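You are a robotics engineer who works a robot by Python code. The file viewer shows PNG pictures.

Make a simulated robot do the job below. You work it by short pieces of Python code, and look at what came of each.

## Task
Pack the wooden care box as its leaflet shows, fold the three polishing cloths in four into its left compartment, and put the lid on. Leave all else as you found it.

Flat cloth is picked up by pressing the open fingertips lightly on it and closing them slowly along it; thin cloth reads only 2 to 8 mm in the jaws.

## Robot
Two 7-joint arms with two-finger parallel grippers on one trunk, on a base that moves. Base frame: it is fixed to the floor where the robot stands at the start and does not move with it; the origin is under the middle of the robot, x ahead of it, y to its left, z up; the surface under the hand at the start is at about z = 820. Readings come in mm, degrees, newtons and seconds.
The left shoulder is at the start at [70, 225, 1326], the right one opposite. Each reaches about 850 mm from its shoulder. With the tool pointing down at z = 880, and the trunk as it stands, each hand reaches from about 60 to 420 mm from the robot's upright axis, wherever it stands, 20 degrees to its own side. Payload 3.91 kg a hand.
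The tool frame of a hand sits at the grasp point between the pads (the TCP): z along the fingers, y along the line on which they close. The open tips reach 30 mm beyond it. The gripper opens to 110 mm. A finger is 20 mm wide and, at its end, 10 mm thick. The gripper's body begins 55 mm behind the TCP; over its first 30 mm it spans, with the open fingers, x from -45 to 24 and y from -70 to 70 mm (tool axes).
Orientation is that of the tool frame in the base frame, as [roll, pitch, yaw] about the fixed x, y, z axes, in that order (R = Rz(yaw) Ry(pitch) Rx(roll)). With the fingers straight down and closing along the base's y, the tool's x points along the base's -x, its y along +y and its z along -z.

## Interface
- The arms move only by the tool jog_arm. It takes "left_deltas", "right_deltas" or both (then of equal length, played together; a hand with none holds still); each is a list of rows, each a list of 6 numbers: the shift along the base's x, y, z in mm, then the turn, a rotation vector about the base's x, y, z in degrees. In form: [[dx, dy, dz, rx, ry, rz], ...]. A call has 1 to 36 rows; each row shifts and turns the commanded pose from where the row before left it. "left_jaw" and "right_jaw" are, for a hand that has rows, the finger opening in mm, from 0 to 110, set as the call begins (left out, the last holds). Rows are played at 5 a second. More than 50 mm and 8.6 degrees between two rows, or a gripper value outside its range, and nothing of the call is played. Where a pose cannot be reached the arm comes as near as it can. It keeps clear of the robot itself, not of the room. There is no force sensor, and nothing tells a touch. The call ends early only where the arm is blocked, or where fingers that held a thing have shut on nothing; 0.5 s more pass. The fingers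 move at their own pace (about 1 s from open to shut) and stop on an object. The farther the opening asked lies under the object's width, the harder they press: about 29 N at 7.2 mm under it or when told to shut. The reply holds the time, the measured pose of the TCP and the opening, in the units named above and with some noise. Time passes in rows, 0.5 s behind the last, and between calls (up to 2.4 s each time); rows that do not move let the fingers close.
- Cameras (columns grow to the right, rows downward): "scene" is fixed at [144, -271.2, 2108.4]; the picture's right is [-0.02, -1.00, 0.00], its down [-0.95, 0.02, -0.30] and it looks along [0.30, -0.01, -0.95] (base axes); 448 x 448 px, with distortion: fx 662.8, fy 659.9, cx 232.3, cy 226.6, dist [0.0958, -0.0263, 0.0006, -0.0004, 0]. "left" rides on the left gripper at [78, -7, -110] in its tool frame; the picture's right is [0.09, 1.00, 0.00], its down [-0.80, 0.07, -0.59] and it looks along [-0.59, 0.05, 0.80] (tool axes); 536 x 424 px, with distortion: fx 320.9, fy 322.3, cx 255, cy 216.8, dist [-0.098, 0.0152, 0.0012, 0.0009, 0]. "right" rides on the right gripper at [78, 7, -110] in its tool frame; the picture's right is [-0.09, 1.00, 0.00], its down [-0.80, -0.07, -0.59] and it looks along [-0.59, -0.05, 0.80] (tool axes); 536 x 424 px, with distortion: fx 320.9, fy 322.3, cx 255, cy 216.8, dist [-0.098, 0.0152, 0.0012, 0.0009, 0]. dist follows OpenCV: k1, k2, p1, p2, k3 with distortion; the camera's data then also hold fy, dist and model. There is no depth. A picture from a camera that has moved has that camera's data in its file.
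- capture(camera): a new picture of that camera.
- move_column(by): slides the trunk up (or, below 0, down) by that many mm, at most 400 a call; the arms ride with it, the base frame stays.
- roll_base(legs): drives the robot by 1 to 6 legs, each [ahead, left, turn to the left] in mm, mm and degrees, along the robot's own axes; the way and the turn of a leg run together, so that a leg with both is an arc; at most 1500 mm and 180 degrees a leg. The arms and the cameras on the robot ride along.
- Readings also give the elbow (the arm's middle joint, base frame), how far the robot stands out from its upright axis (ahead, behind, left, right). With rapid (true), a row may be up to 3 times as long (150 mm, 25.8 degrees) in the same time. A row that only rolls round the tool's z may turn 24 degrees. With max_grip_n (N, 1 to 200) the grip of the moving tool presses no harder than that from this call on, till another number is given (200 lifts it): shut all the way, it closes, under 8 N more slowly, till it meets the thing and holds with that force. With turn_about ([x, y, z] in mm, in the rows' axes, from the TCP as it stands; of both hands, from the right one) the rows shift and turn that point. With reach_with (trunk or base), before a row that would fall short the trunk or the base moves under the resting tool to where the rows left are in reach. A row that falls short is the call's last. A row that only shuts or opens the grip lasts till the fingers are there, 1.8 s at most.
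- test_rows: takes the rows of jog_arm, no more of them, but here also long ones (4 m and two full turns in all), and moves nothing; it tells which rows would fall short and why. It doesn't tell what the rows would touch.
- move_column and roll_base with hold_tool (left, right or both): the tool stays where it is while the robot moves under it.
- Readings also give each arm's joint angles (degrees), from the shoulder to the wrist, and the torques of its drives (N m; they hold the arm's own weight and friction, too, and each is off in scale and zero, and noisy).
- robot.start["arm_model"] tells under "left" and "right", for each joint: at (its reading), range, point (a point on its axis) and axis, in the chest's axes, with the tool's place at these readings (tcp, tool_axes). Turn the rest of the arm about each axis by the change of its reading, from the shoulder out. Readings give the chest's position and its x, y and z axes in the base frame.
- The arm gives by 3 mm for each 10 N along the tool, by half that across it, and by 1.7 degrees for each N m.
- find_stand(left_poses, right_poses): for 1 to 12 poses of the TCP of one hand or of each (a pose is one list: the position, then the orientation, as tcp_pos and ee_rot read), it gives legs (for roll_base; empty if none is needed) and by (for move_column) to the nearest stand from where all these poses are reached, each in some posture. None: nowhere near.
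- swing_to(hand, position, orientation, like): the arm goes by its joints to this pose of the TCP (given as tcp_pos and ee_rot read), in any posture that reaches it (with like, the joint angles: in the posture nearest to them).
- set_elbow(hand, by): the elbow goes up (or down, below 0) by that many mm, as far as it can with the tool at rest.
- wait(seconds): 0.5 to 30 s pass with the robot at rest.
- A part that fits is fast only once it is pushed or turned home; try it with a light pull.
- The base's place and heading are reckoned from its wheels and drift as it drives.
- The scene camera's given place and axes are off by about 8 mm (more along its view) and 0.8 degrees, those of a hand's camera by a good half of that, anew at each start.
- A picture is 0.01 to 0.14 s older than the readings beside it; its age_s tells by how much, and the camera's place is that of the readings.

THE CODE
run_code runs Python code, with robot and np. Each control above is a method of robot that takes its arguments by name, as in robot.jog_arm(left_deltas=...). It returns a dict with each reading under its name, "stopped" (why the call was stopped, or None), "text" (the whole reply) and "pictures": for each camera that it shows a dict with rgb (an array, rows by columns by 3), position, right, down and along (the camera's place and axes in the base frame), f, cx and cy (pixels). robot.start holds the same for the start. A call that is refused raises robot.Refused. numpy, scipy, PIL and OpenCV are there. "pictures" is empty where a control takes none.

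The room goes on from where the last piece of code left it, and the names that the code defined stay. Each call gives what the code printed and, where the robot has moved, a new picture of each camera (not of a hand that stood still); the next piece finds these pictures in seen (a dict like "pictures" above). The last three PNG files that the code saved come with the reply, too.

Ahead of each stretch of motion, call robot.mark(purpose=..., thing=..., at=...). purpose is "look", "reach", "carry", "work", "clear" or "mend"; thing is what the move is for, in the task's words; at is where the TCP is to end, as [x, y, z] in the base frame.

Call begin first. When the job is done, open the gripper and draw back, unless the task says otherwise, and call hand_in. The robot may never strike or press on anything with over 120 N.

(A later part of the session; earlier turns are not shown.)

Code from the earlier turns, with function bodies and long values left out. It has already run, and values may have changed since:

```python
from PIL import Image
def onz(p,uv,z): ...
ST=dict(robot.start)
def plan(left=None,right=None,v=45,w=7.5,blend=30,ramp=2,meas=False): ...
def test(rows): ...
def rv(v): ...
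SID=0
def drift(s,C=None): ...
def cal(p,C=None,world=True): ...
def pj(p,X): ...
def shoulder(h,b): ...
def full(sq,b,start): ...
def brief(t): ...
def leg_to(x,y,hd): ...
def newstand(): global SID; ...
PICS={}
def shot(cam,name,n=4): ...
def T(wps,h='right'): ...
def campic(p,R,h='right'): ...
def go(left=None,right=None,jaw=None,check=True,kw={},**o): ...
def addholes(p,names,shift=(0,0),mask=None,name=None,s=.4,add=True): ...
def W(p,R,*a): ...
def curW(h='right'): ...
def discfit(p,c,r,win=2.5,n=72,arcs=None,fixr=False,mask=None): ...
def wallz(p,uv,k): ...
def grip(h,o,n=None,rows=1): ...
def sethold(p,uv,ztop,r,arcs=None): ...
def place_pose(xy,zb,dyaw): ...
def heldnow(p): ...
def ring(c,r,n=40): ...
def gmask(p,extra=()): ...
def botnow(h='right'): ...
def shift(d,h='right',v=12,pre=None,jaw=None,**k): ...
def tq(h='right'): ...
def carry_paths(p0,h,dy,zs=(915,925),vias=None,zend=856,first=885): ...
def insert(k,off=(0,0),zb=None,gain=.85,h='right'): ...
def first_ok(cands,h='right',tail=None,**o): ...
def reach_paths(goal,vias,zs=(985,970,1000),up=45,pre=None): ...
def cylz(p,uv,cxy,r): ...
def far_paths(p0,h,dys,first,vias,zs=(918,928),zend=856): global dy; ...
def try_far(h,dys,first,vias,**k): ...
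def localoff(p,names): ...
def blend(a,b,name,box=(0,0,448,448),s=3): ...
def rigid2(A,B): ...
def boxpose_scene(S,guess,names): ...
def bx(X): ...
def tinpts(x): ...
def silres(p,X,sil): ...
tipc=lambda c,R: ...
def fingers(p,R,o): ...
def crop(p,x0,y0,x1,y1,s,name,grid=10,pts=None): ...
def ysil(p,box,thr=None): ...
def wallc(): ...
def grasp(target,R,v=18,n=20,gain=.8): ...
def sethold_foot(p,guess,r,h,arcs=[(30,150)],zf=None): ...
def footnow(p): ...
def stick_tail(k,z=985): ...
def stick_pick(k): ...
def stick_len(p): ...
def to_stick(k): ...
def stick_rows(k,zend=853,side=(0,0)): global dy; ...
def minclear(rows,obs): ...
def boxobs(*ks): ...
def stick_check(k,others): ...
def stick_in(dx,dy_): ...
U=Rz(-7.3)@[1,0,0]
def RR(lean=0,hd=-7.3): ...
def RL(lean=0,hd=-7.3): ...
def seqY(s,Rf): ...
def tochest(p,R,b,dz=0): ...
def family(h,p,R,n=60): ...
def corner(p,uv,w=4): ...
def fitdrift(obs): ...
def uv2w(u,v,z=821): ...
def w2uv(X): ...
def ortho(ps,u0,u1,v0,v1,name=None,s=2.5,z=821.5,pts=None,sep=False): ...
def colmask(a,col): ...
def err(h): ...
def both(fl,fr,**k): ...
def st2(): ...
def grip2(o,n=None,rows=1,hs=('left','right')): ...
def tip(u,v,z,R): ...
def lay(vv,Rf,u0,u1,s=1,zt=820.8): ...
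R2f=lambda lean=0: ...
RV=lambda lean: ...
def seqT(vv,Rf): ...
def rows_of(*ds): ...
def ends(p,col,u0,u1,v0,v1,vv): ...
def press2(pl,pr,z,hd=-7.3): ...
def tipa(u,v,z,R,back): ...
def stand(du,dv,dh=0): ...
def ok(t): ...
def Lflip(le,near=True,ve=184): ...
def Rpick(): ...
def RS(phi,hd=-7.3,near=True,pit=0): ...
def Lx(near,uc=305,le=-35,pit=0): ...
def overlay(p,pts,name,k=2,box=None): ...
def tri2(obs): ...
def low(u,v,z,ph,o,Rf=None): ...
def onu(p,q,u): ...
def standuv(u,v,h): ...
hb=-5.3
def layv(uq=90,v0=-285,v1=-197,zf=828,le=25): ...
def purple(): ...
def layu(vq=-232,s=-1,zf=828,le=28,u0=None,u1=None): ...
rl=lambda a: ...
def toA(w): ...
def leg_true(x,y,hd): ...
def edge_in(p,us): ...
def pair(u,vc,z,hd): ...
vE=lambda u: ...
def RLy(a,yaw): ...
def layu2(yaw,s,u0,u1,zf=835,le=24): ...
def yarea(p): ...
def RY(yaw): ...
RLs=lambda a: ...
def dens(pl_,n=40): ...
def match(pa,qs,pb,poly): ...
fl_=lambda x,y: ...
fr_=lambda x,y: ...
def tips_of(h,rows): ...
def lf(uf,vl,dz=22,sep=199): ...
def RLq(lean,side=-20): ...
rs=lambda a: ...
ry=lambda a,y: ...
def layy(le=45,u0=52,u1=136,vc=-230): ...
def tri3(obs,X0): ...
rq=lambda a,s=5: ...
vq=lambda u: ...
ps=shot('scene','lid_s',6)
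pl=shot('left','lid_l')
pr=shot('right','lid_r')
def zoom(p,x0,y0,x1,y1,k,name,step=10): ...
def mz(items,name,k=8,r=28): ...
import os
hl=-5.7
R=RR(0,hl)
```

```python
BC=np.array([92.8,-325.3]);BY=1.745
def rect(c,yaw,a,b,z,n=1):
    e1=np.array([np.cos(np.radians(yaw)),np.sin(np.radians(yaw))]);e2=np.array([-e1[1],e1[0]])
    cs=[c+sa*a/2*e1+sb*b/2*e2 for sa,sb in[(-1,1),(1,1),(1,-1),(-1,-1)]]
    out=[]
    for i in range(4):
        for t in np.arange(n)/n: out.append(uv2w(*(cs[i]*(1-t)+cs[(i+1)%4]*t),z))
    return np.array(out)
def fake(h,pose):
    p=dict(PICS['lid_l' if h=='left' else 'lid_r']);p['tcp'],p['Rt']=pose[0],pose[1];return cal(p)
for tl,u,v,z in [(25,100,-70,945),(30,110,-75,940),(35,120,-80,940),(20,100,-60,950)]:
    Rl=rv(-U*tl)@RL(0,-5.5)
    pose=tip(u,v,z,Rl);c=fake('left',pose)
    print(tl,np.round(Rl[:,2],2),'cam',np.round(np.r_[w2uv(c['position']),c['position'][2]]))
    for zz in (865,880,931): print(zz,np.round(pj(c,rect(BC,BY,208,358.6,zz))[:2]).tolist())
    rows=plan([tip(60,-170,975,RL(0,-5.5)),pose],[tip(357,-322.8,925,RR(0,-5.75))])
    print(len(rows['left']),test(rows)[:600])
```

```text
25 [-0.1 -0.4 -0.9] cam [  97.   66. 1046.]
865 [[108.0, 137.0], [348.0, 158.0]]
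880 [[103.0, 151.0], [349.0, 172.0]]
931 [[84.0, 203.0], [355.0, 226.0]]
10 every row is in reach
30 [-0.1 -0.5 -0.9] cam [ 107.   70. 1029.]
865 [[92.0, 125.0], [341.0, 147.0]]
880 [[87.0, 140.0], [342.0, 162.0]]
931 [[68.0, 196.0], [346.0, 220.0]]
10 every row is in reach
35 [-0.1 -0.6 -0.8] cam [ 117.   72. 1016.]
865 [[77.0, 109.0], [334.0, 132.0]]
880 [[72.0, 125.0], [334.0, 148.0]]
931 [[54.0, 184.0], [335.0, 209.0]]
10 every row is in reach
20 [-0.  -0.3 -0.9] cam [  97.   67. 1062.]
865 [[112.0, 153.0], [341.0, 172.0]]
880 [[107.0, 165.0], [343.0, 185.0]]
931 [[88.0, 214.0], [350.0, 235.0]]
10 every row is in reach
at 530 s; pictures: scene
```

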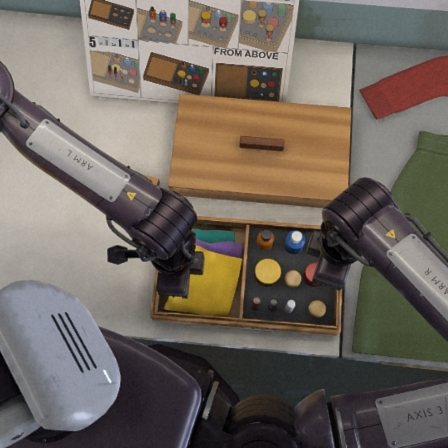

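```python
Rl=rv(-U*35)@RL(0,-5.5);RH=RR(0,-5.75)
robot.mark(purpose='reach',thing='lid',at=np.round(tip(357,-322.8,875,RH)[0]).tolist())
r=go(left=[tip(100,-80,942,Rl)],right=[tip(335,-330,965,RH),tip(357,-322.8,922,RH)])
print(err('left'),err('right'),ST['right_opening'],ST['right_ee_rot'])
ps=shot('scene','lid2_s',6);pl2=shot('left','lid2_l');pr2=shot('right','lid2_r')
Image.fromarray(pl2['rgb']).resize((1072,848),Image.BICUBIC).save('b.png')
Image.fromarray(pr2['rgb']).resize((1072,848),Image.BICUBIC).save('c.png')
```

```text
[-1.1 -2.2 -0.7] [-0.8 -0.6  0.2] 40.0 [179.9, 0.0, -95.4]
at 534 s; pictures: scene, right, left, b.png, c.png
```

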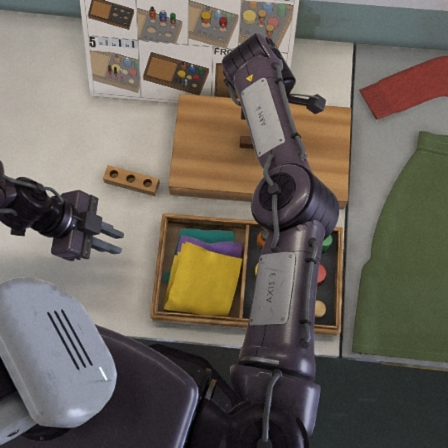

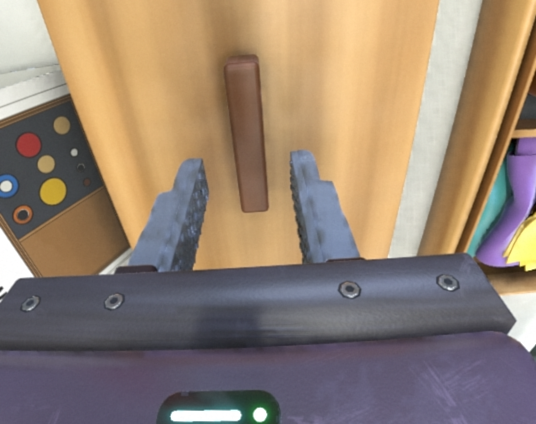

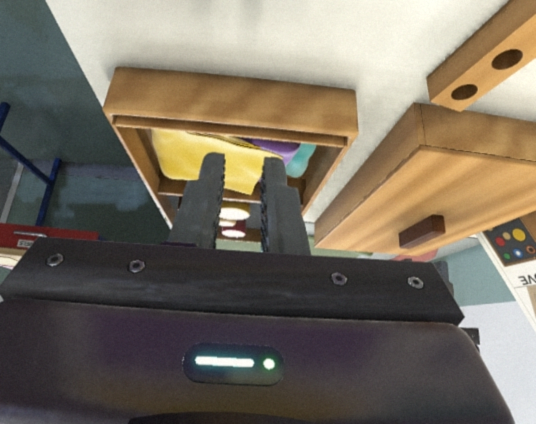

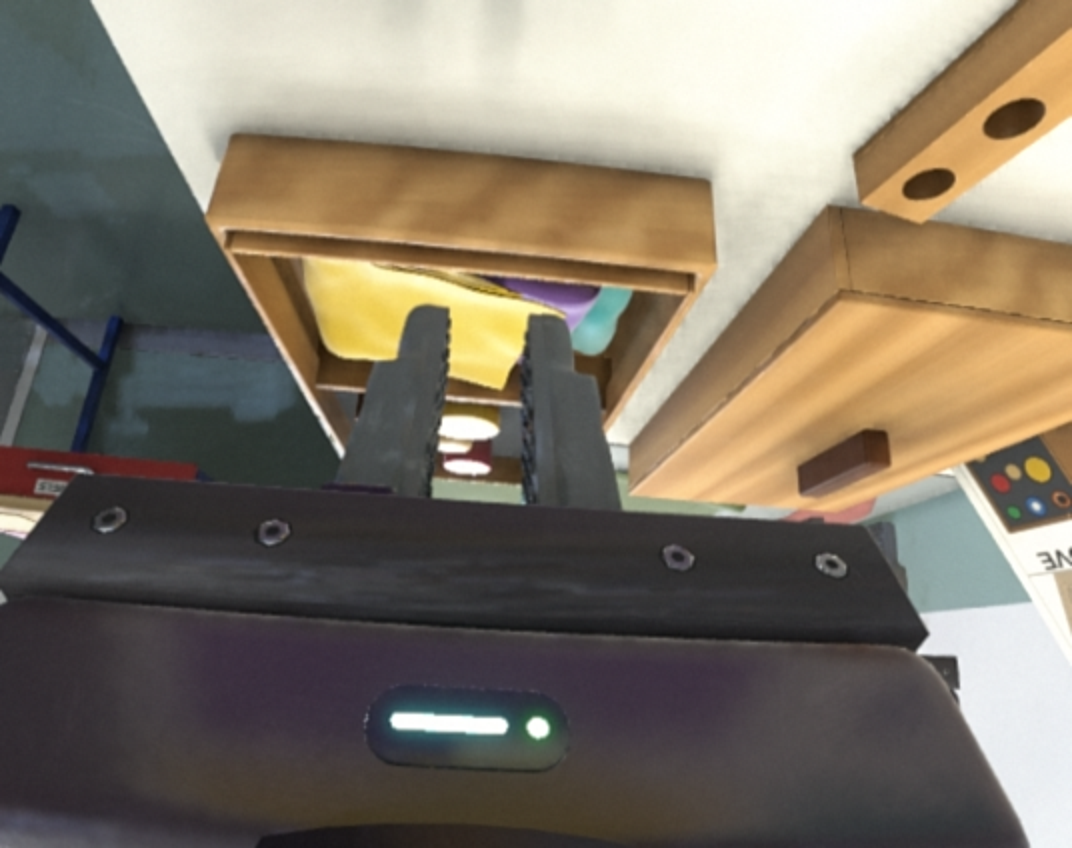

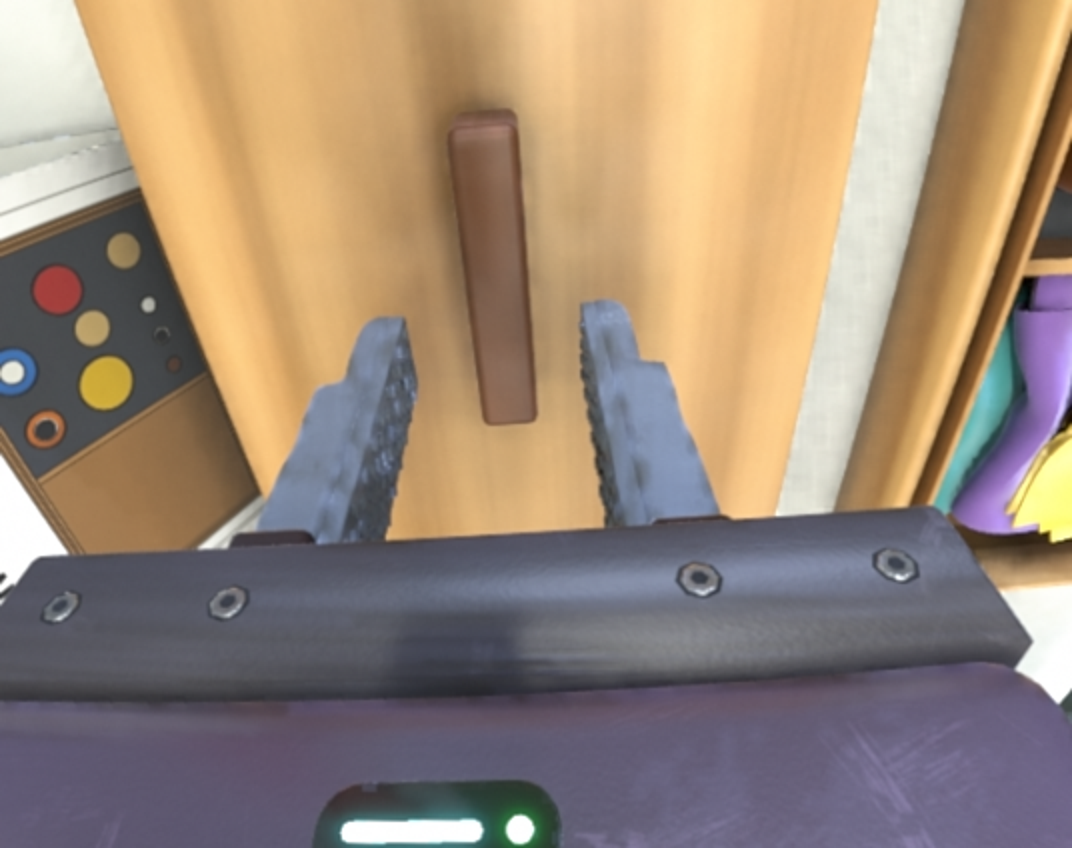

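```python
from scipy.ndimage import map_coordinates
def edge(p,A,B,n=20,w=5,ch=None,sign=0,box=None):
    c=cal(p);X=np.linspace(A,B,n);q=pj(c,X);q2=pj(c,X+(np.array(B)-A)/np.linalg.norm(np.array(B)-A));t=q2-q;t/=np.linalg.norm(t,axis=1)[:,None];nn=np.c_[-t[:,1],t[:,0]]
    im=p['rgb'].astype(float);H,Wd=im.shape[:2];s=np.arange(-w,w+.01,.1);out=[]
    for a,m,tt in zip(q,nn,t):
        if not(w+1<a[0]<Wd-w-2 and 2<a[1]<H-3): continue
        prof=np.mean([[map_coordinates(im[...,k],[(a+tt*j)[1]+s*m[1],(a+tt*j)[0]+s*m[0]],order=1,mode='nearest') for k in range(3)] for j in(-1,0,1)],0)
        from scipy.ndimage import gaussian_filter1d
        g=gaussian_filter1d(prof,7,axis=1,order=1);gg=np.linalg.norm(g,axis=0) if ch is None else np.abs(np.array(ch)@g) if sign==0 else sign*(np.array(ch)@g)
        i=np.argmax(gg[5:-5])+5;out.append(a+s[i]*m)
    return np.array(out)
LC=np.array([356.3,-323]);LY=1.52
cs=rect(LC,LY,208,358.6,872)  # FL,BL,BR,FR
def L(a,b,t): return a+(b-a)*t
for nm,A,B in [('front',L(cs[3],cs[0],.3),L(cs[3],cs[0],.75)),('back',L(cs[2],cs[1],.3),L(cs[2],cs[1],.75))]:
    e=edge(pr2,A,B,25,8);uvp=w2uv(onz(cal(pr2),e,872));k=np.polyfit(uvp[:,1]+323,uvp[:,0],1);print(nm,len(e),'u',round(k[1],2),'yaw',round(-np.degrees(k[0]),2),np.round(np.std(uvp[:,0]-np.polyval(k,uvp[:,1]+323)),2))
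hs=rect(np.array([357,-322]),LY,16,90,894)
for nm,A,B in [('hfront',L(hs[3],hs[0],.1),L(hs[3],hs[0],.9)),('hback',L(hs[2],hs[1],.1),L(hs[2],hs[1],.9))]:
    e=edge(pr2,A,B,25,6);uvp=w2uv(onz(cal(pr2),e,893));k=np.polyfit(uvp[:,1]+323,uvp[:,0],1);print(nm,len(e),'u',round(k[1],2),'yaw',round(-np.degrees(k[0]),2),np.round(np.std(uvp[:,0]-np.polyval(k,uvp[:,1]+323)),2))
mz([(pr2,(242,62)),(pr2,(254,205)),(pl2,(110,100)),(pl2,(350,118)),(pl2,(420,125)),(pl2,(422,232))],'a.png',k=7,r=32);os.remove('_t.png')
p,R=curW('right');print(np.round(w2uv(p+R[:,2]*30),1),np.round(p+R[:,2]*30,1),np.degrees(np.arctan2(R[1,1],R[0,1])))
```

```text
front 23 u 252.3 yaw 1.44 0.11
back 25 u 459.61 yaw 1.46 0.42
hfront 25 u 347.25 yaw 1.27 0.06
hback 25 u 365.02 yaw 1.28 0.07
[ 356.3 -323.5] [ 712.3 -366.2  922.2] 174.16527284456203
at 534 s; pictures: a.png
```

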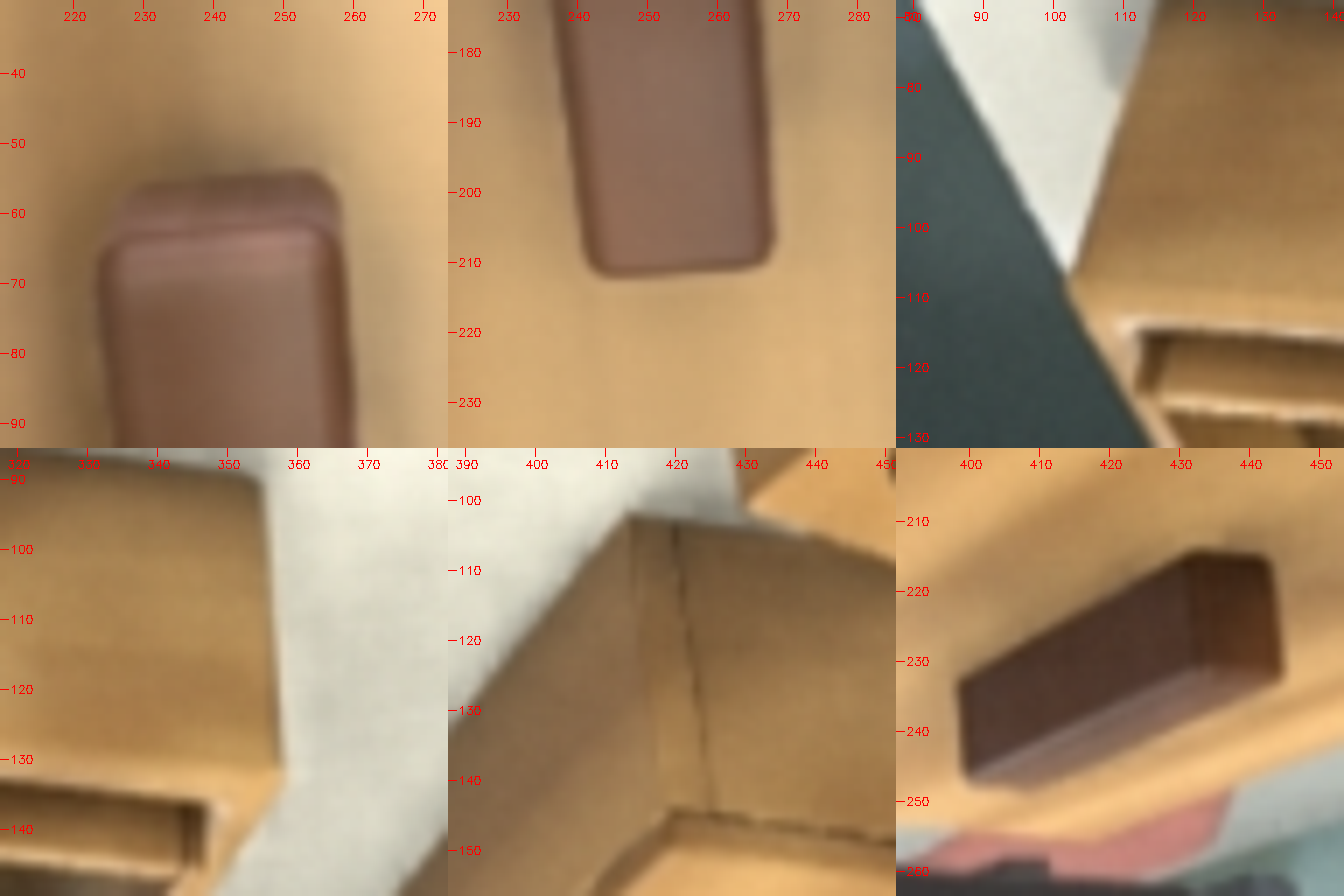

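```python
c=cal(pr2)
print(w2uv(onz(c,(242,55),872.5)),w2uv(onz(c,(241.5,62),893)),w2uv(onz(c,(255,211.6),893.3)))
c=cal(pl2)
for z in(864,865,866): print('box ledge corners',z,np.round(w2uv(onz(c,(102.3,108),z)),1),np.round(w2uv(onz(c,(358.2,132),z)),1))
print('box bottom',np.round(w2uv(onz(c,(355,89.8),820.8)),1),np.round(w2uv(onz(c,(115.3,66.5),820.8)),1))
print('lid',np.round(w2uv(onz(c,(413.3,101.5),820.8)),1),np.round(w2uv(onz(c,(418.8,144.5),872)),1))
print('model box',np.round(w2uv(rect(BC,BY,207.3,358,865)),1).tolist())
print('model lid',np.round(w2uv(rect(np.array([356,-322.8]),1.45,207.3,358,865)),1).tolist())
print('lid FL bottom',tri3([(pl,(488,52.5)),(pl2,(413.3,101.5))],[626,-176,821]))
print('lid FL top',tri3([(pl,(525,67)),(pl2,(418.8,144.5))],[626,-176,872]))
overlay(pl2,[(rect(BC,BY,207.3,358,865,8),(255,0,0)),(rect(BC,BY,207.3,358,820.8,8),(255,0,0)),(rect(BC,BY,187.3,337.7,873,8),(0,0,255)),(rect(np.array([356,-322.8]),1.45,207.3,358,872,8),(0,255,0)),(rect(np.array([356,-322.8]),1.45,207.3,358,820.8,8),(0,255,0))],'a.png',3,(80,50,536,270))
```

```text
[ 357.  -368.1] [ 356.5 -368.4] [ 355.1 -278.4]
box ledge corners 864 [ -16.3 -150. ] [ 191.3 -143.4]
box ledge corners 865 [ -15.5 -148.5] [ 190.6 -142.1]
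box ledge corners 866 [ -14.8 -147.1] [ 190.  -140.7]
box bottom [ 190.8 -143.6] [ -15.9 -149.9]
lid [ 247.2 -146.4] [ 240.3 -137.3]
model box [[-16.3, -149.5], [191.0, -143.2], [201.9, -501.1], [-5.4, -507.4]]
model lid [[247.9, -146.5], [455.1, -141.2], [464.1, -499.1], [256.9, -504.4]]
lid FL bottom (array([ 247.1, -146.6,  820.4]), array([ 0.3,  0.1, -0.2, -0.2]))
lid FL top (array([ 247.7, -146.3,  866.6]), array([-1.3, -0.6,  1.3,  1.1]))
at 534 s; pictures: a.png
```

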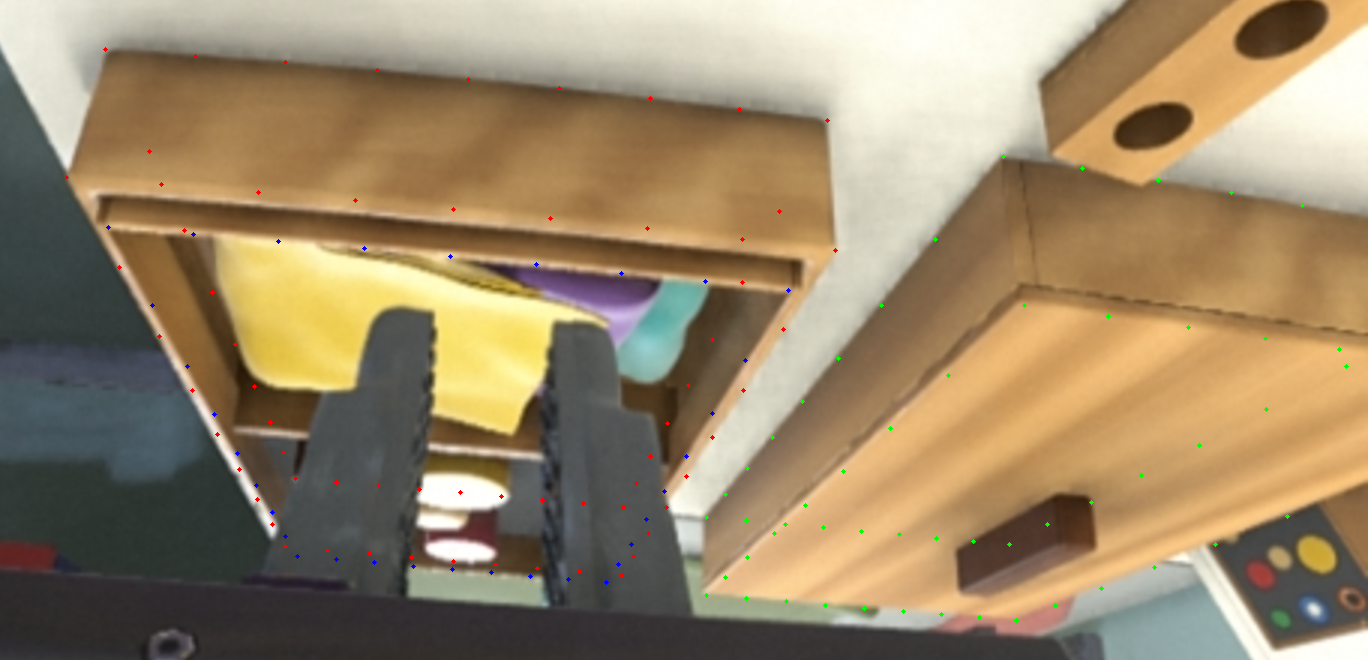

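```python
r=go(right=[tip(356.8,-322.7,874.8,RH)],v=25)
p,R=curW('right');print(np.round(w2uv(p+R[:,2]*30),1),np.round(p+R[:,2]*30,1),np.degrees(np.arctan2(R[1,1],R[0,1])))
r=grip('right',0,200)
print(ST['right_opening'],ST['right_joint torques'])
p,R=curW('right');print(np.round(w2uv(p+R[:,2]*30),1),np.round(p+R[:,2]*30,1),np.degrees(np.arctan2(R[1,1],R[0,1])),np.round(R[:,2],4))
pr3=shot('right','lid3_r');pl3=shot('left','lid3_l')
```

```text
[ 356.6 -322.9] [ 712.6 -365.6  874.8] 174.16527284456203
17.7 [20.78, -0.72, 0.86, -5.08, -0.02, -0.13, -0.1]
[ 356.3 -323.4] [ 712.3 -366.   874.3] 174.1649237774711 [-0. -0. -1.]
at 535 s; pictures: scene, right
```

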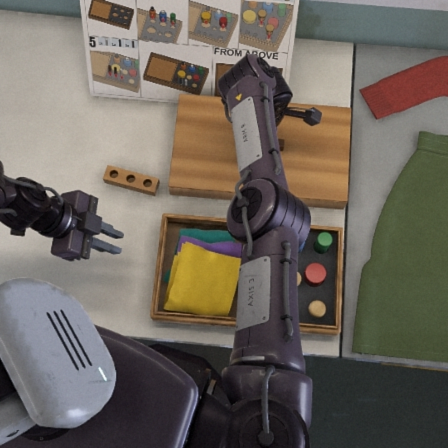

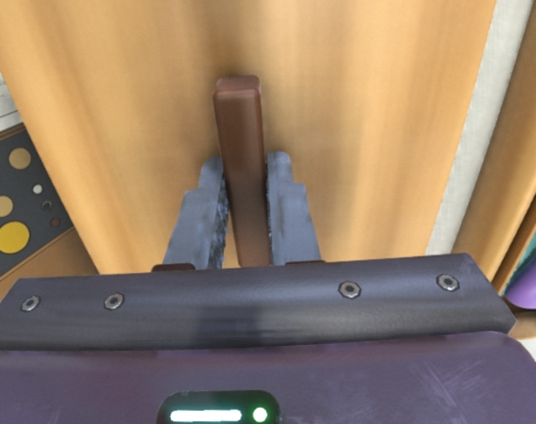

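```python
robot.mark(purpose='carry',thing='lid',at=np.round(tip(92.8,-325.3,918,RH)[0]).tolist())
r=go(right=[tip(354,-322.8,893,RH)+(18,10),tip(330,-323,978,RH)],v=30,ramp=3)
print(ST['right_opening'],ST['right_joint torques'],err('right'))
p,R=curW('right');print(np.round(w2uv(p+R[:,2]*30),1),np.round(p+R[:,2]*30,1),np.degrees(np.arctan2(R[1,1],R[0,1])),R[:,2].round(4).tolist())
pr4=shot('right','lid4_r');pl4=shot('left','lid4_l')
Image.fromarray(np.hstack([pr3['rgb'],pr4['rgb']])).save('a.png')
Image.fromarray(pl4['rgb']).resize((1072,848),Image.BICUBIC).save('b.png')
```

```text
17.7 [22.98, 0.14, 5.51, -3.04, -0.11, 0.01, -0.05] [ 0.1 -0.2 -0.4]
[ 330.  -323.2] [ 686.3 -362.5  977.6] 174.06527284456203 [-0.0035, 0.0004, -1.0]
at 537 s; pictures: scene, right, a.png, b.png
```

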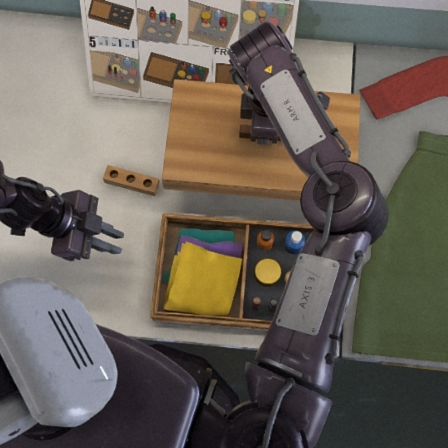

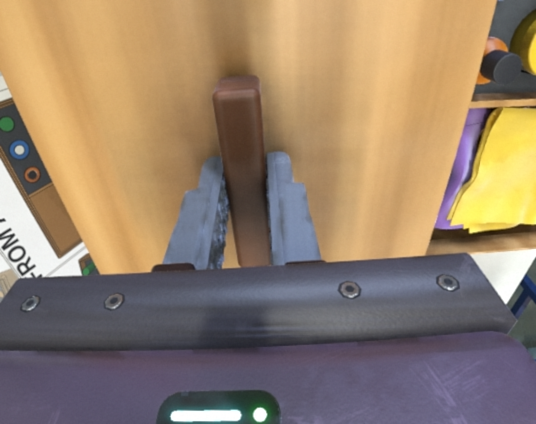

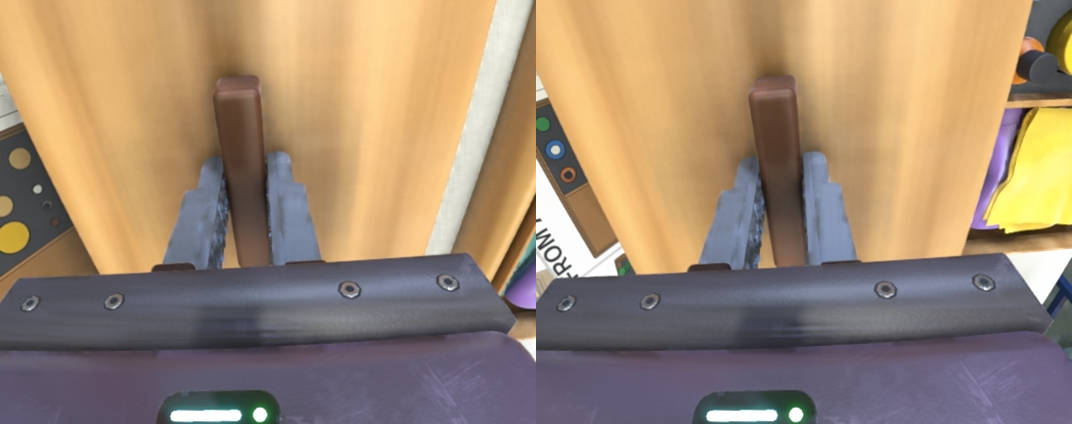

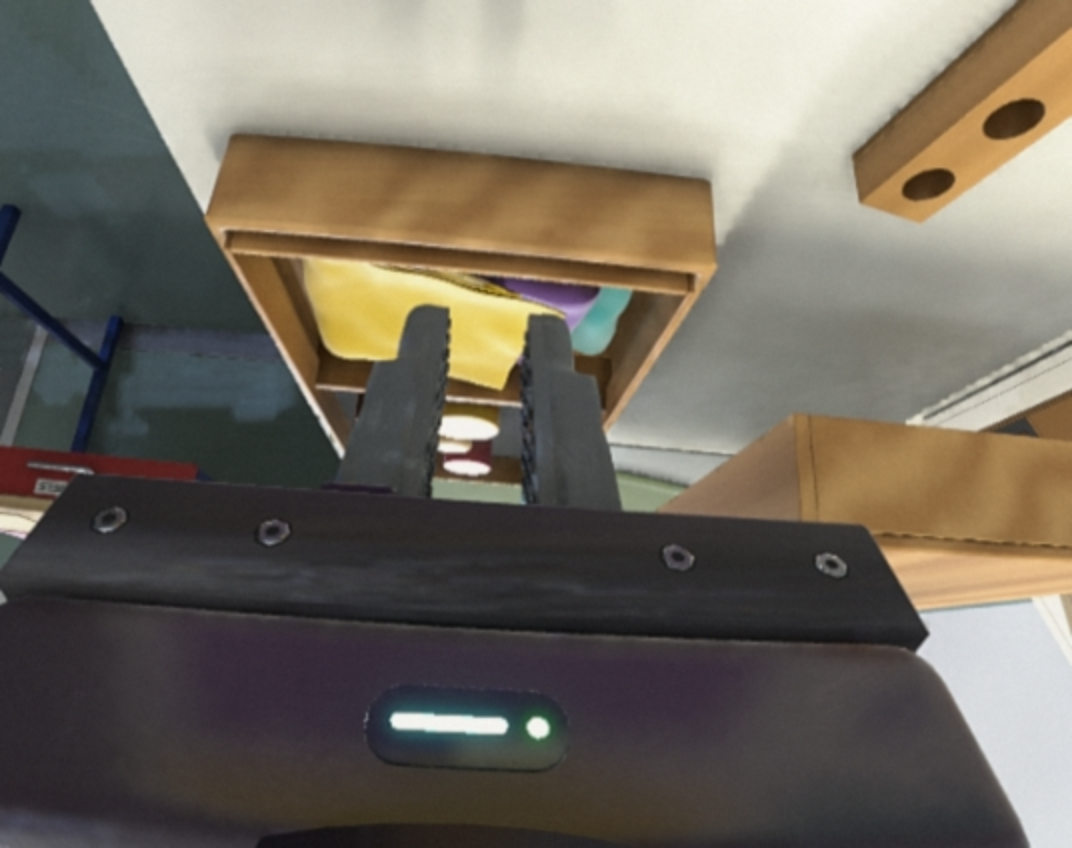

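```python
def lidpose(pr_,verbose=True):
    Rd,td=drift(SID);p=Rd@pr_['tcp']+td;R=Rd@pr_['Rt'];t=p+R[:,2]*30;zt=t[2]-2.3
    cs=rect(w2uv(t),1.6,207.3,358,zt);res=[]
    for nm,A,B in [('front',L(cs[3],cs[0],.33),L(cs[3],cs[0],.62)),('back',L(cs[2],cs[1],.36),L(cs[2],cs[1],.62))]:
        e=edge(pr_,A,B,30,5);uvp=w2uv(onz(cal(pr_),e,zt));x=uvp[:,1]-w2uv(t)[1];y=uvp[:,0]
        m=np.ones(len(x),bool)
        for _ in range(4):
            k=np.polyfit(x[m],y[m],1);d=y-np.polyval(k,x);m=np.abs(d)<max(.25,2*np.median(np.abs(d)))
        res.append((k[1],-np.degrees(k[0]),m.sum()))
    print('tips',np.round(w2uv(t),1),round(t[2],1),'edges',np.round(res,2).tolist(),'mid',round((res[0][0]+res[1][0])/2,2),'w',round(res[1][0]-res[0][0],1))
lidpose(pr3);lidpose(pr4)
overlay(pl4,[(rect(np.array([329.7,-323.0]),1.35,207.3,358,977.6-53.5,8),(0,255,0))],'a.png',6,(320,190,536,290))
```

```text
tips [ 356.3 -323.4] 874.3 edges [[252.9, 1.42, 30.0], [459.43, 1.31, 30.0]] mid 356.17 w 206.5
tips [ 330.  -323.2] 977.6 edges [[226.39, 1.46, 29.0], [432.89, 1.29, 30.0]] mid 329.64 w 206.5
at 537 s; pictures: a.png
```

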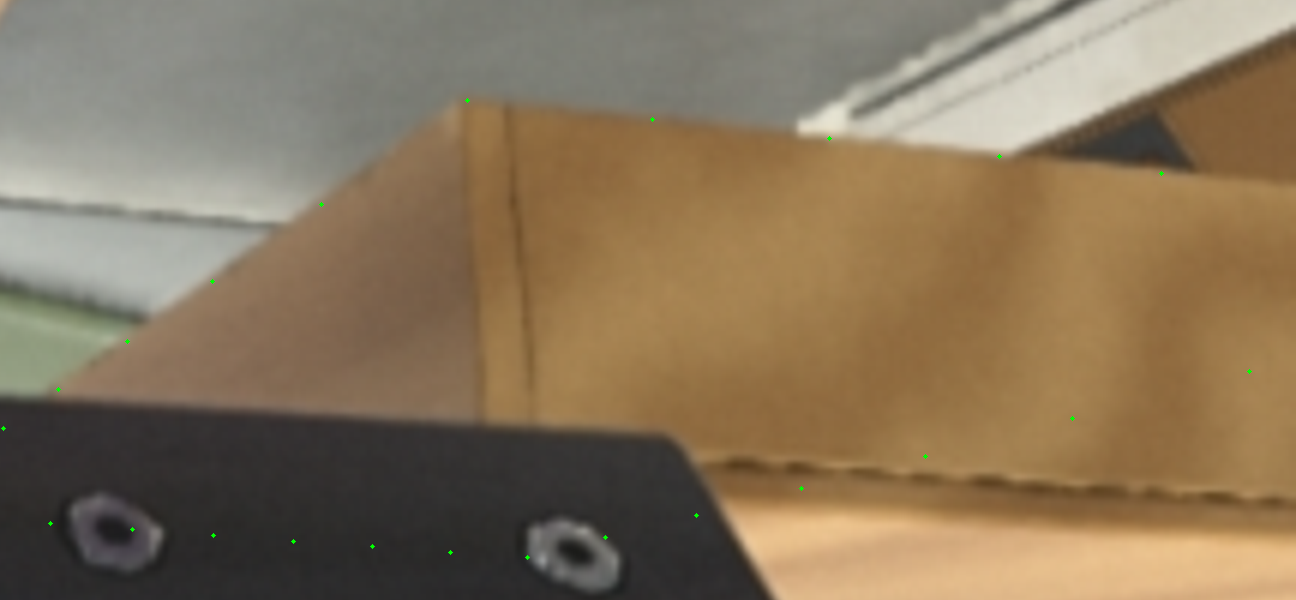

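```python
RB=RR(0,-5.42)
r=go(right=[tip(93.3,-325.3,978,RB)+(36,14),tip(93.3,-325.3,933,RB)+(16,5)],v=36,blend=14,ramp=3)
print(ST['right_opening'],ST['right_joint torques'],err('right'))
p,R=curW('right');print(np.round(w2uv(p+R[:,2]*30),1),np.round(p+R[:,2]*30,1),np.degrees(np.arctan2(R[1,1],R[0,1])),R[:,2].round(4).tolist())
pr5=shot('right','lid5_r');pl5=shot('left','lid5_l',8);ps5=shot('scene','lid5_s',6)
lidpose(pr5)
t=p+R[:,2]*30
overlay(pl5,[(rect(BC,BY,207.3,358,864.3,1),(255,0,0)),(rect(w2uv(t)+[-.3,.2],BY,207.3,358,t[2]-53.5,1),(0,255,0))],'a.png',4,(70,55,390,220))
```

```text
17.7 [14.87, -0.53, 7.38, 1.0, -0.09, 0.1, -0.05] [-0.4 -1.  -0.5]
[  93.  -326.4] [ 450.8 -335.6  932.5] 174.46527284456204 [-0.0002, -0.0017, -1.0]
tips [  93.  -326.4] 932.5 edges [[-10.53, 1.81, 30.0], [195.75, 1.75, 30.0]] mid 92.61 w 206.3
at 541 s; pictures: scene, right, a.png
```

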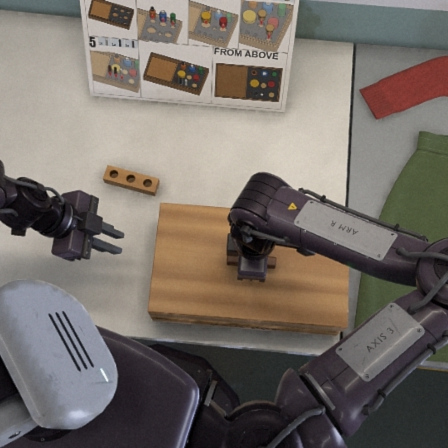

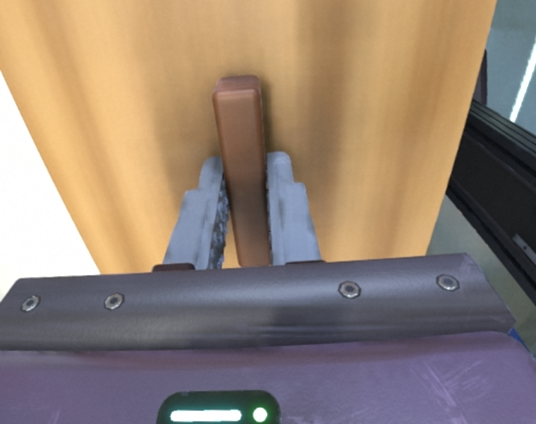

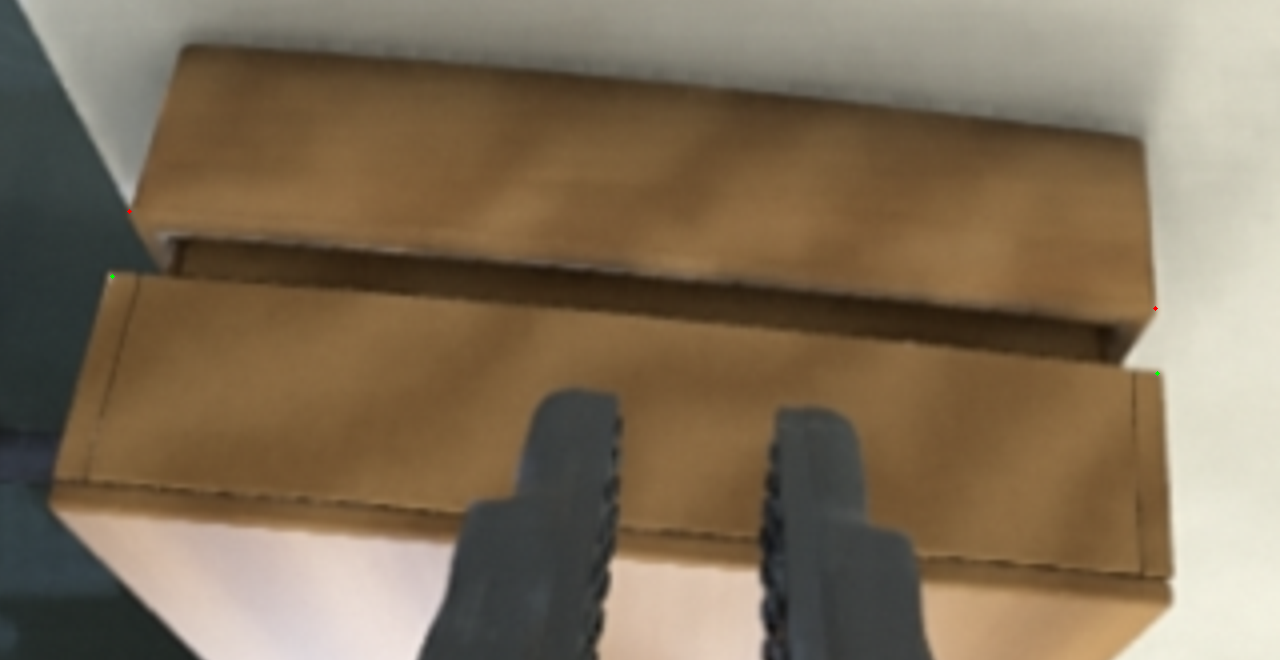

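```python
r=go(right=[tip(93.4,-324.7,928.5,RB)+(5,2),tip(93.4,-324.7,917.5,RB)+(4,2)],v=5,ramp=1)
print(ST['right_opening'],ST['right_joint torques'],err('right'))
p,R=curW('right');print(np.round(w2uv(p+R[:,2]*30),1),np.round(p+R[:,2]*30,1),np.degrees(np.arctan2(R[1,1],R[0,1])),R[:,2].round(4).tolist())
pr6=shot('right','lid6_r');pl6=shot('left','lid6_l',8);ps6=shot('scene','lid6_s',6)
lidpose(pr6)
t=p+R[:,2]*30
overlay(pl6,[(rect(BC,BY,207.3,358,864.3,1),(255,0,0))],'a.png',4,(70,55,390,220))
zoom(ps6,135,190,365,350,5,'b.png')
```

```text
17.7 [12.85, 0.08, 5.82, 0.9, 0.23, -0.04, -0.1] [-0.1 -0.3  2.9]
[  93.3 -325. ] [ 451.3 -334.3  920.4] 174.56527284456203 [-0.0002, -0.0017, -1.0]
tips [  93.3 -325. ] 920.4 edges [[-10.26, 1.92, 29.0], [196.13, 1.81, 30.0]] mid 92.93 w 206.4
at 542 s; pictures: scene, right, a.png, b.png
```

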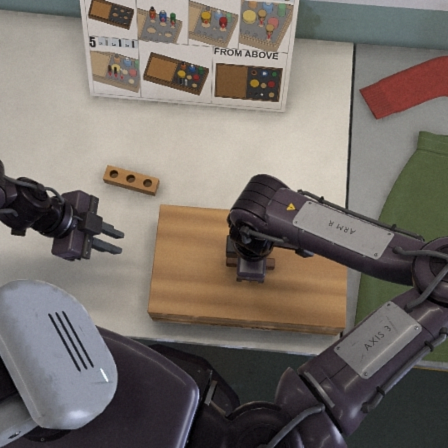

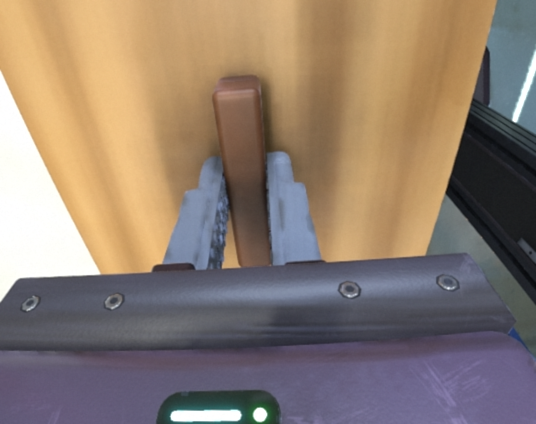

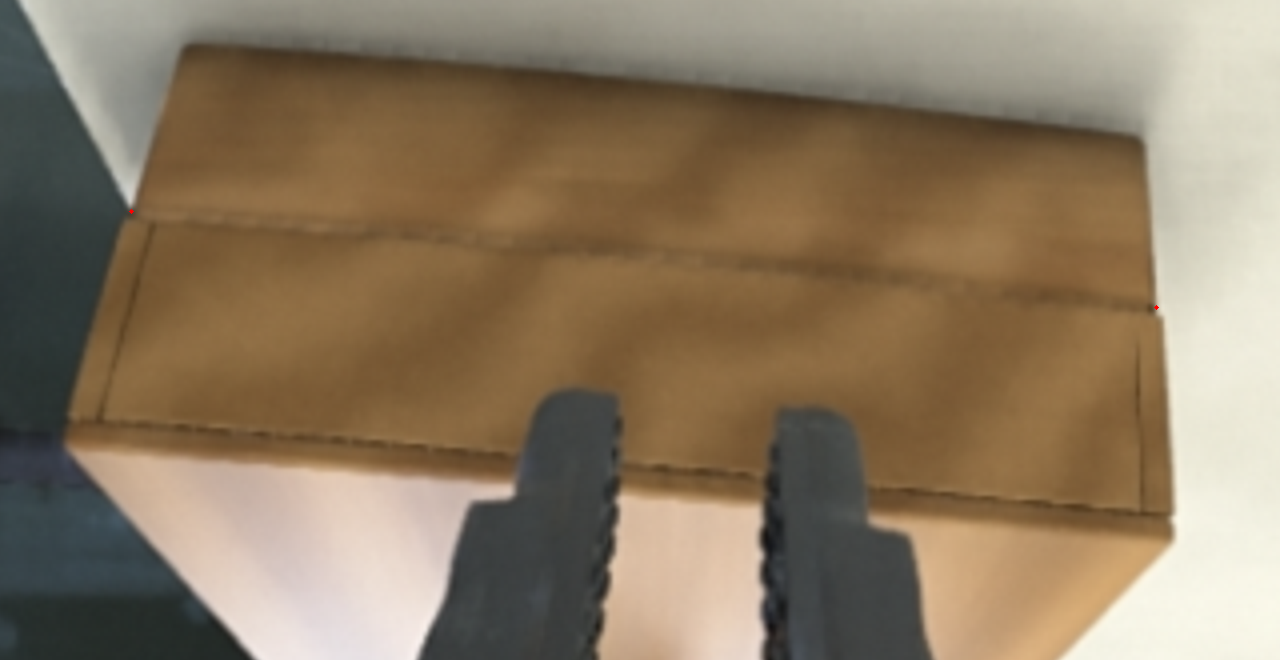

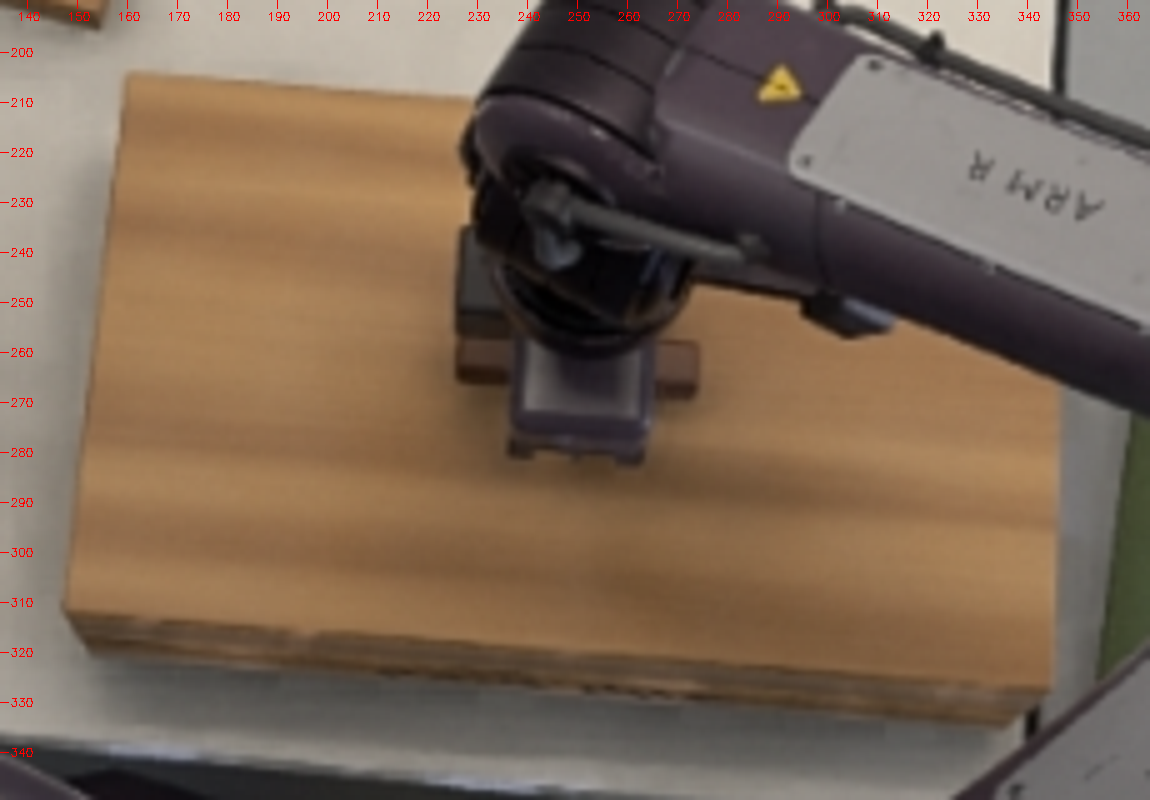

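```python
robot.mark(purpose='work',thing='lid',at=np.round(tip(93.3,-325,918,RB)[0]).tolist())
r=go(right=[tip(93.4,-324.7,911.5,RB)],v=3,ramp=1)
print(ST['right_opening'],ST['right_joint torques'],err('right'))
p,R=curW('right');print(np.round(w2uv(p+R[:,2]*30),1),np.round(p+R[:,2]*30,1),np.degrees(np.arctan2(R[1,1],R[0,1])),R[:,2].round(4).tolist())
pr7=shot('right','lid7_r');pl7=shot('left','lid7_l',8)
lidpose(pr7)
def crop(p,b,k): return np.array(Image.fromarray(p['rgb'][b[1]:b[3],b[0]:b[2]]).resize(((b[2]-b[0])*k,(b[3]-b[1])*k),Image.BICUBIC))
Image.fromarray(np.vstack([np.hstack([crop(q,(85,90,140,135),8) for q in(pl2,pl6,pl7)]),np.hstack([crop(q,(320,112,375,157),8) for q in(pl2,pl6,pl7)])])).save('a.png')
```

```text
17.7 [9.22, -1.35, 3.19, -0.14, 0.83, -0.18, -0.06] [-0.1 -0.3  8.9]
[  93.3 -325. ] [ 451.3 -334.3  920.4] 174.56527284456203 [-0.0002, -0.0017, -1.0]
tips [  93.3 -325. ] 920.4 edges [[-10.33, 1.95, 30.0], [196.0, 1.83, 30.0]] mid 92.83 w 206.3
at 543 s; pictures: scene, a.png
```

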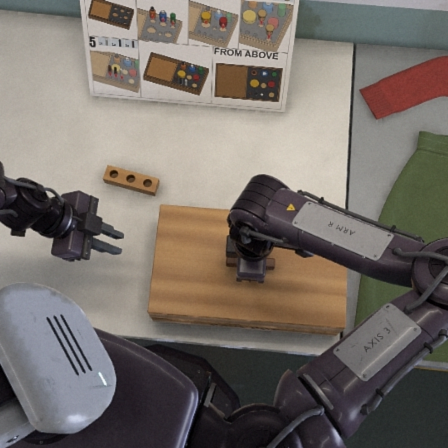

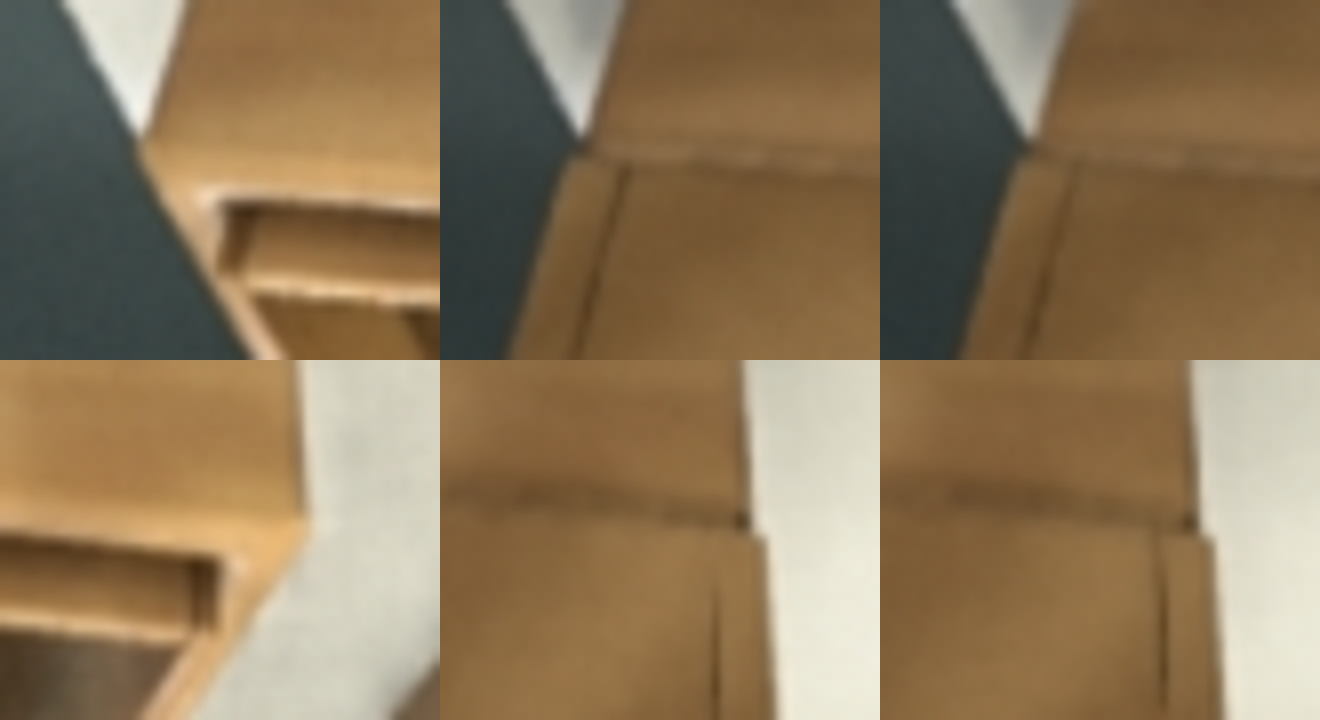

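```python
mz([(pl,(178,22)),(pl,(447,54)),(pl2,(112,117)),(pl2,(348,140))],'a.png',k=16,r=18);os.remove('_t.png')
```

```text
at 543 s; pictures: a.png
```

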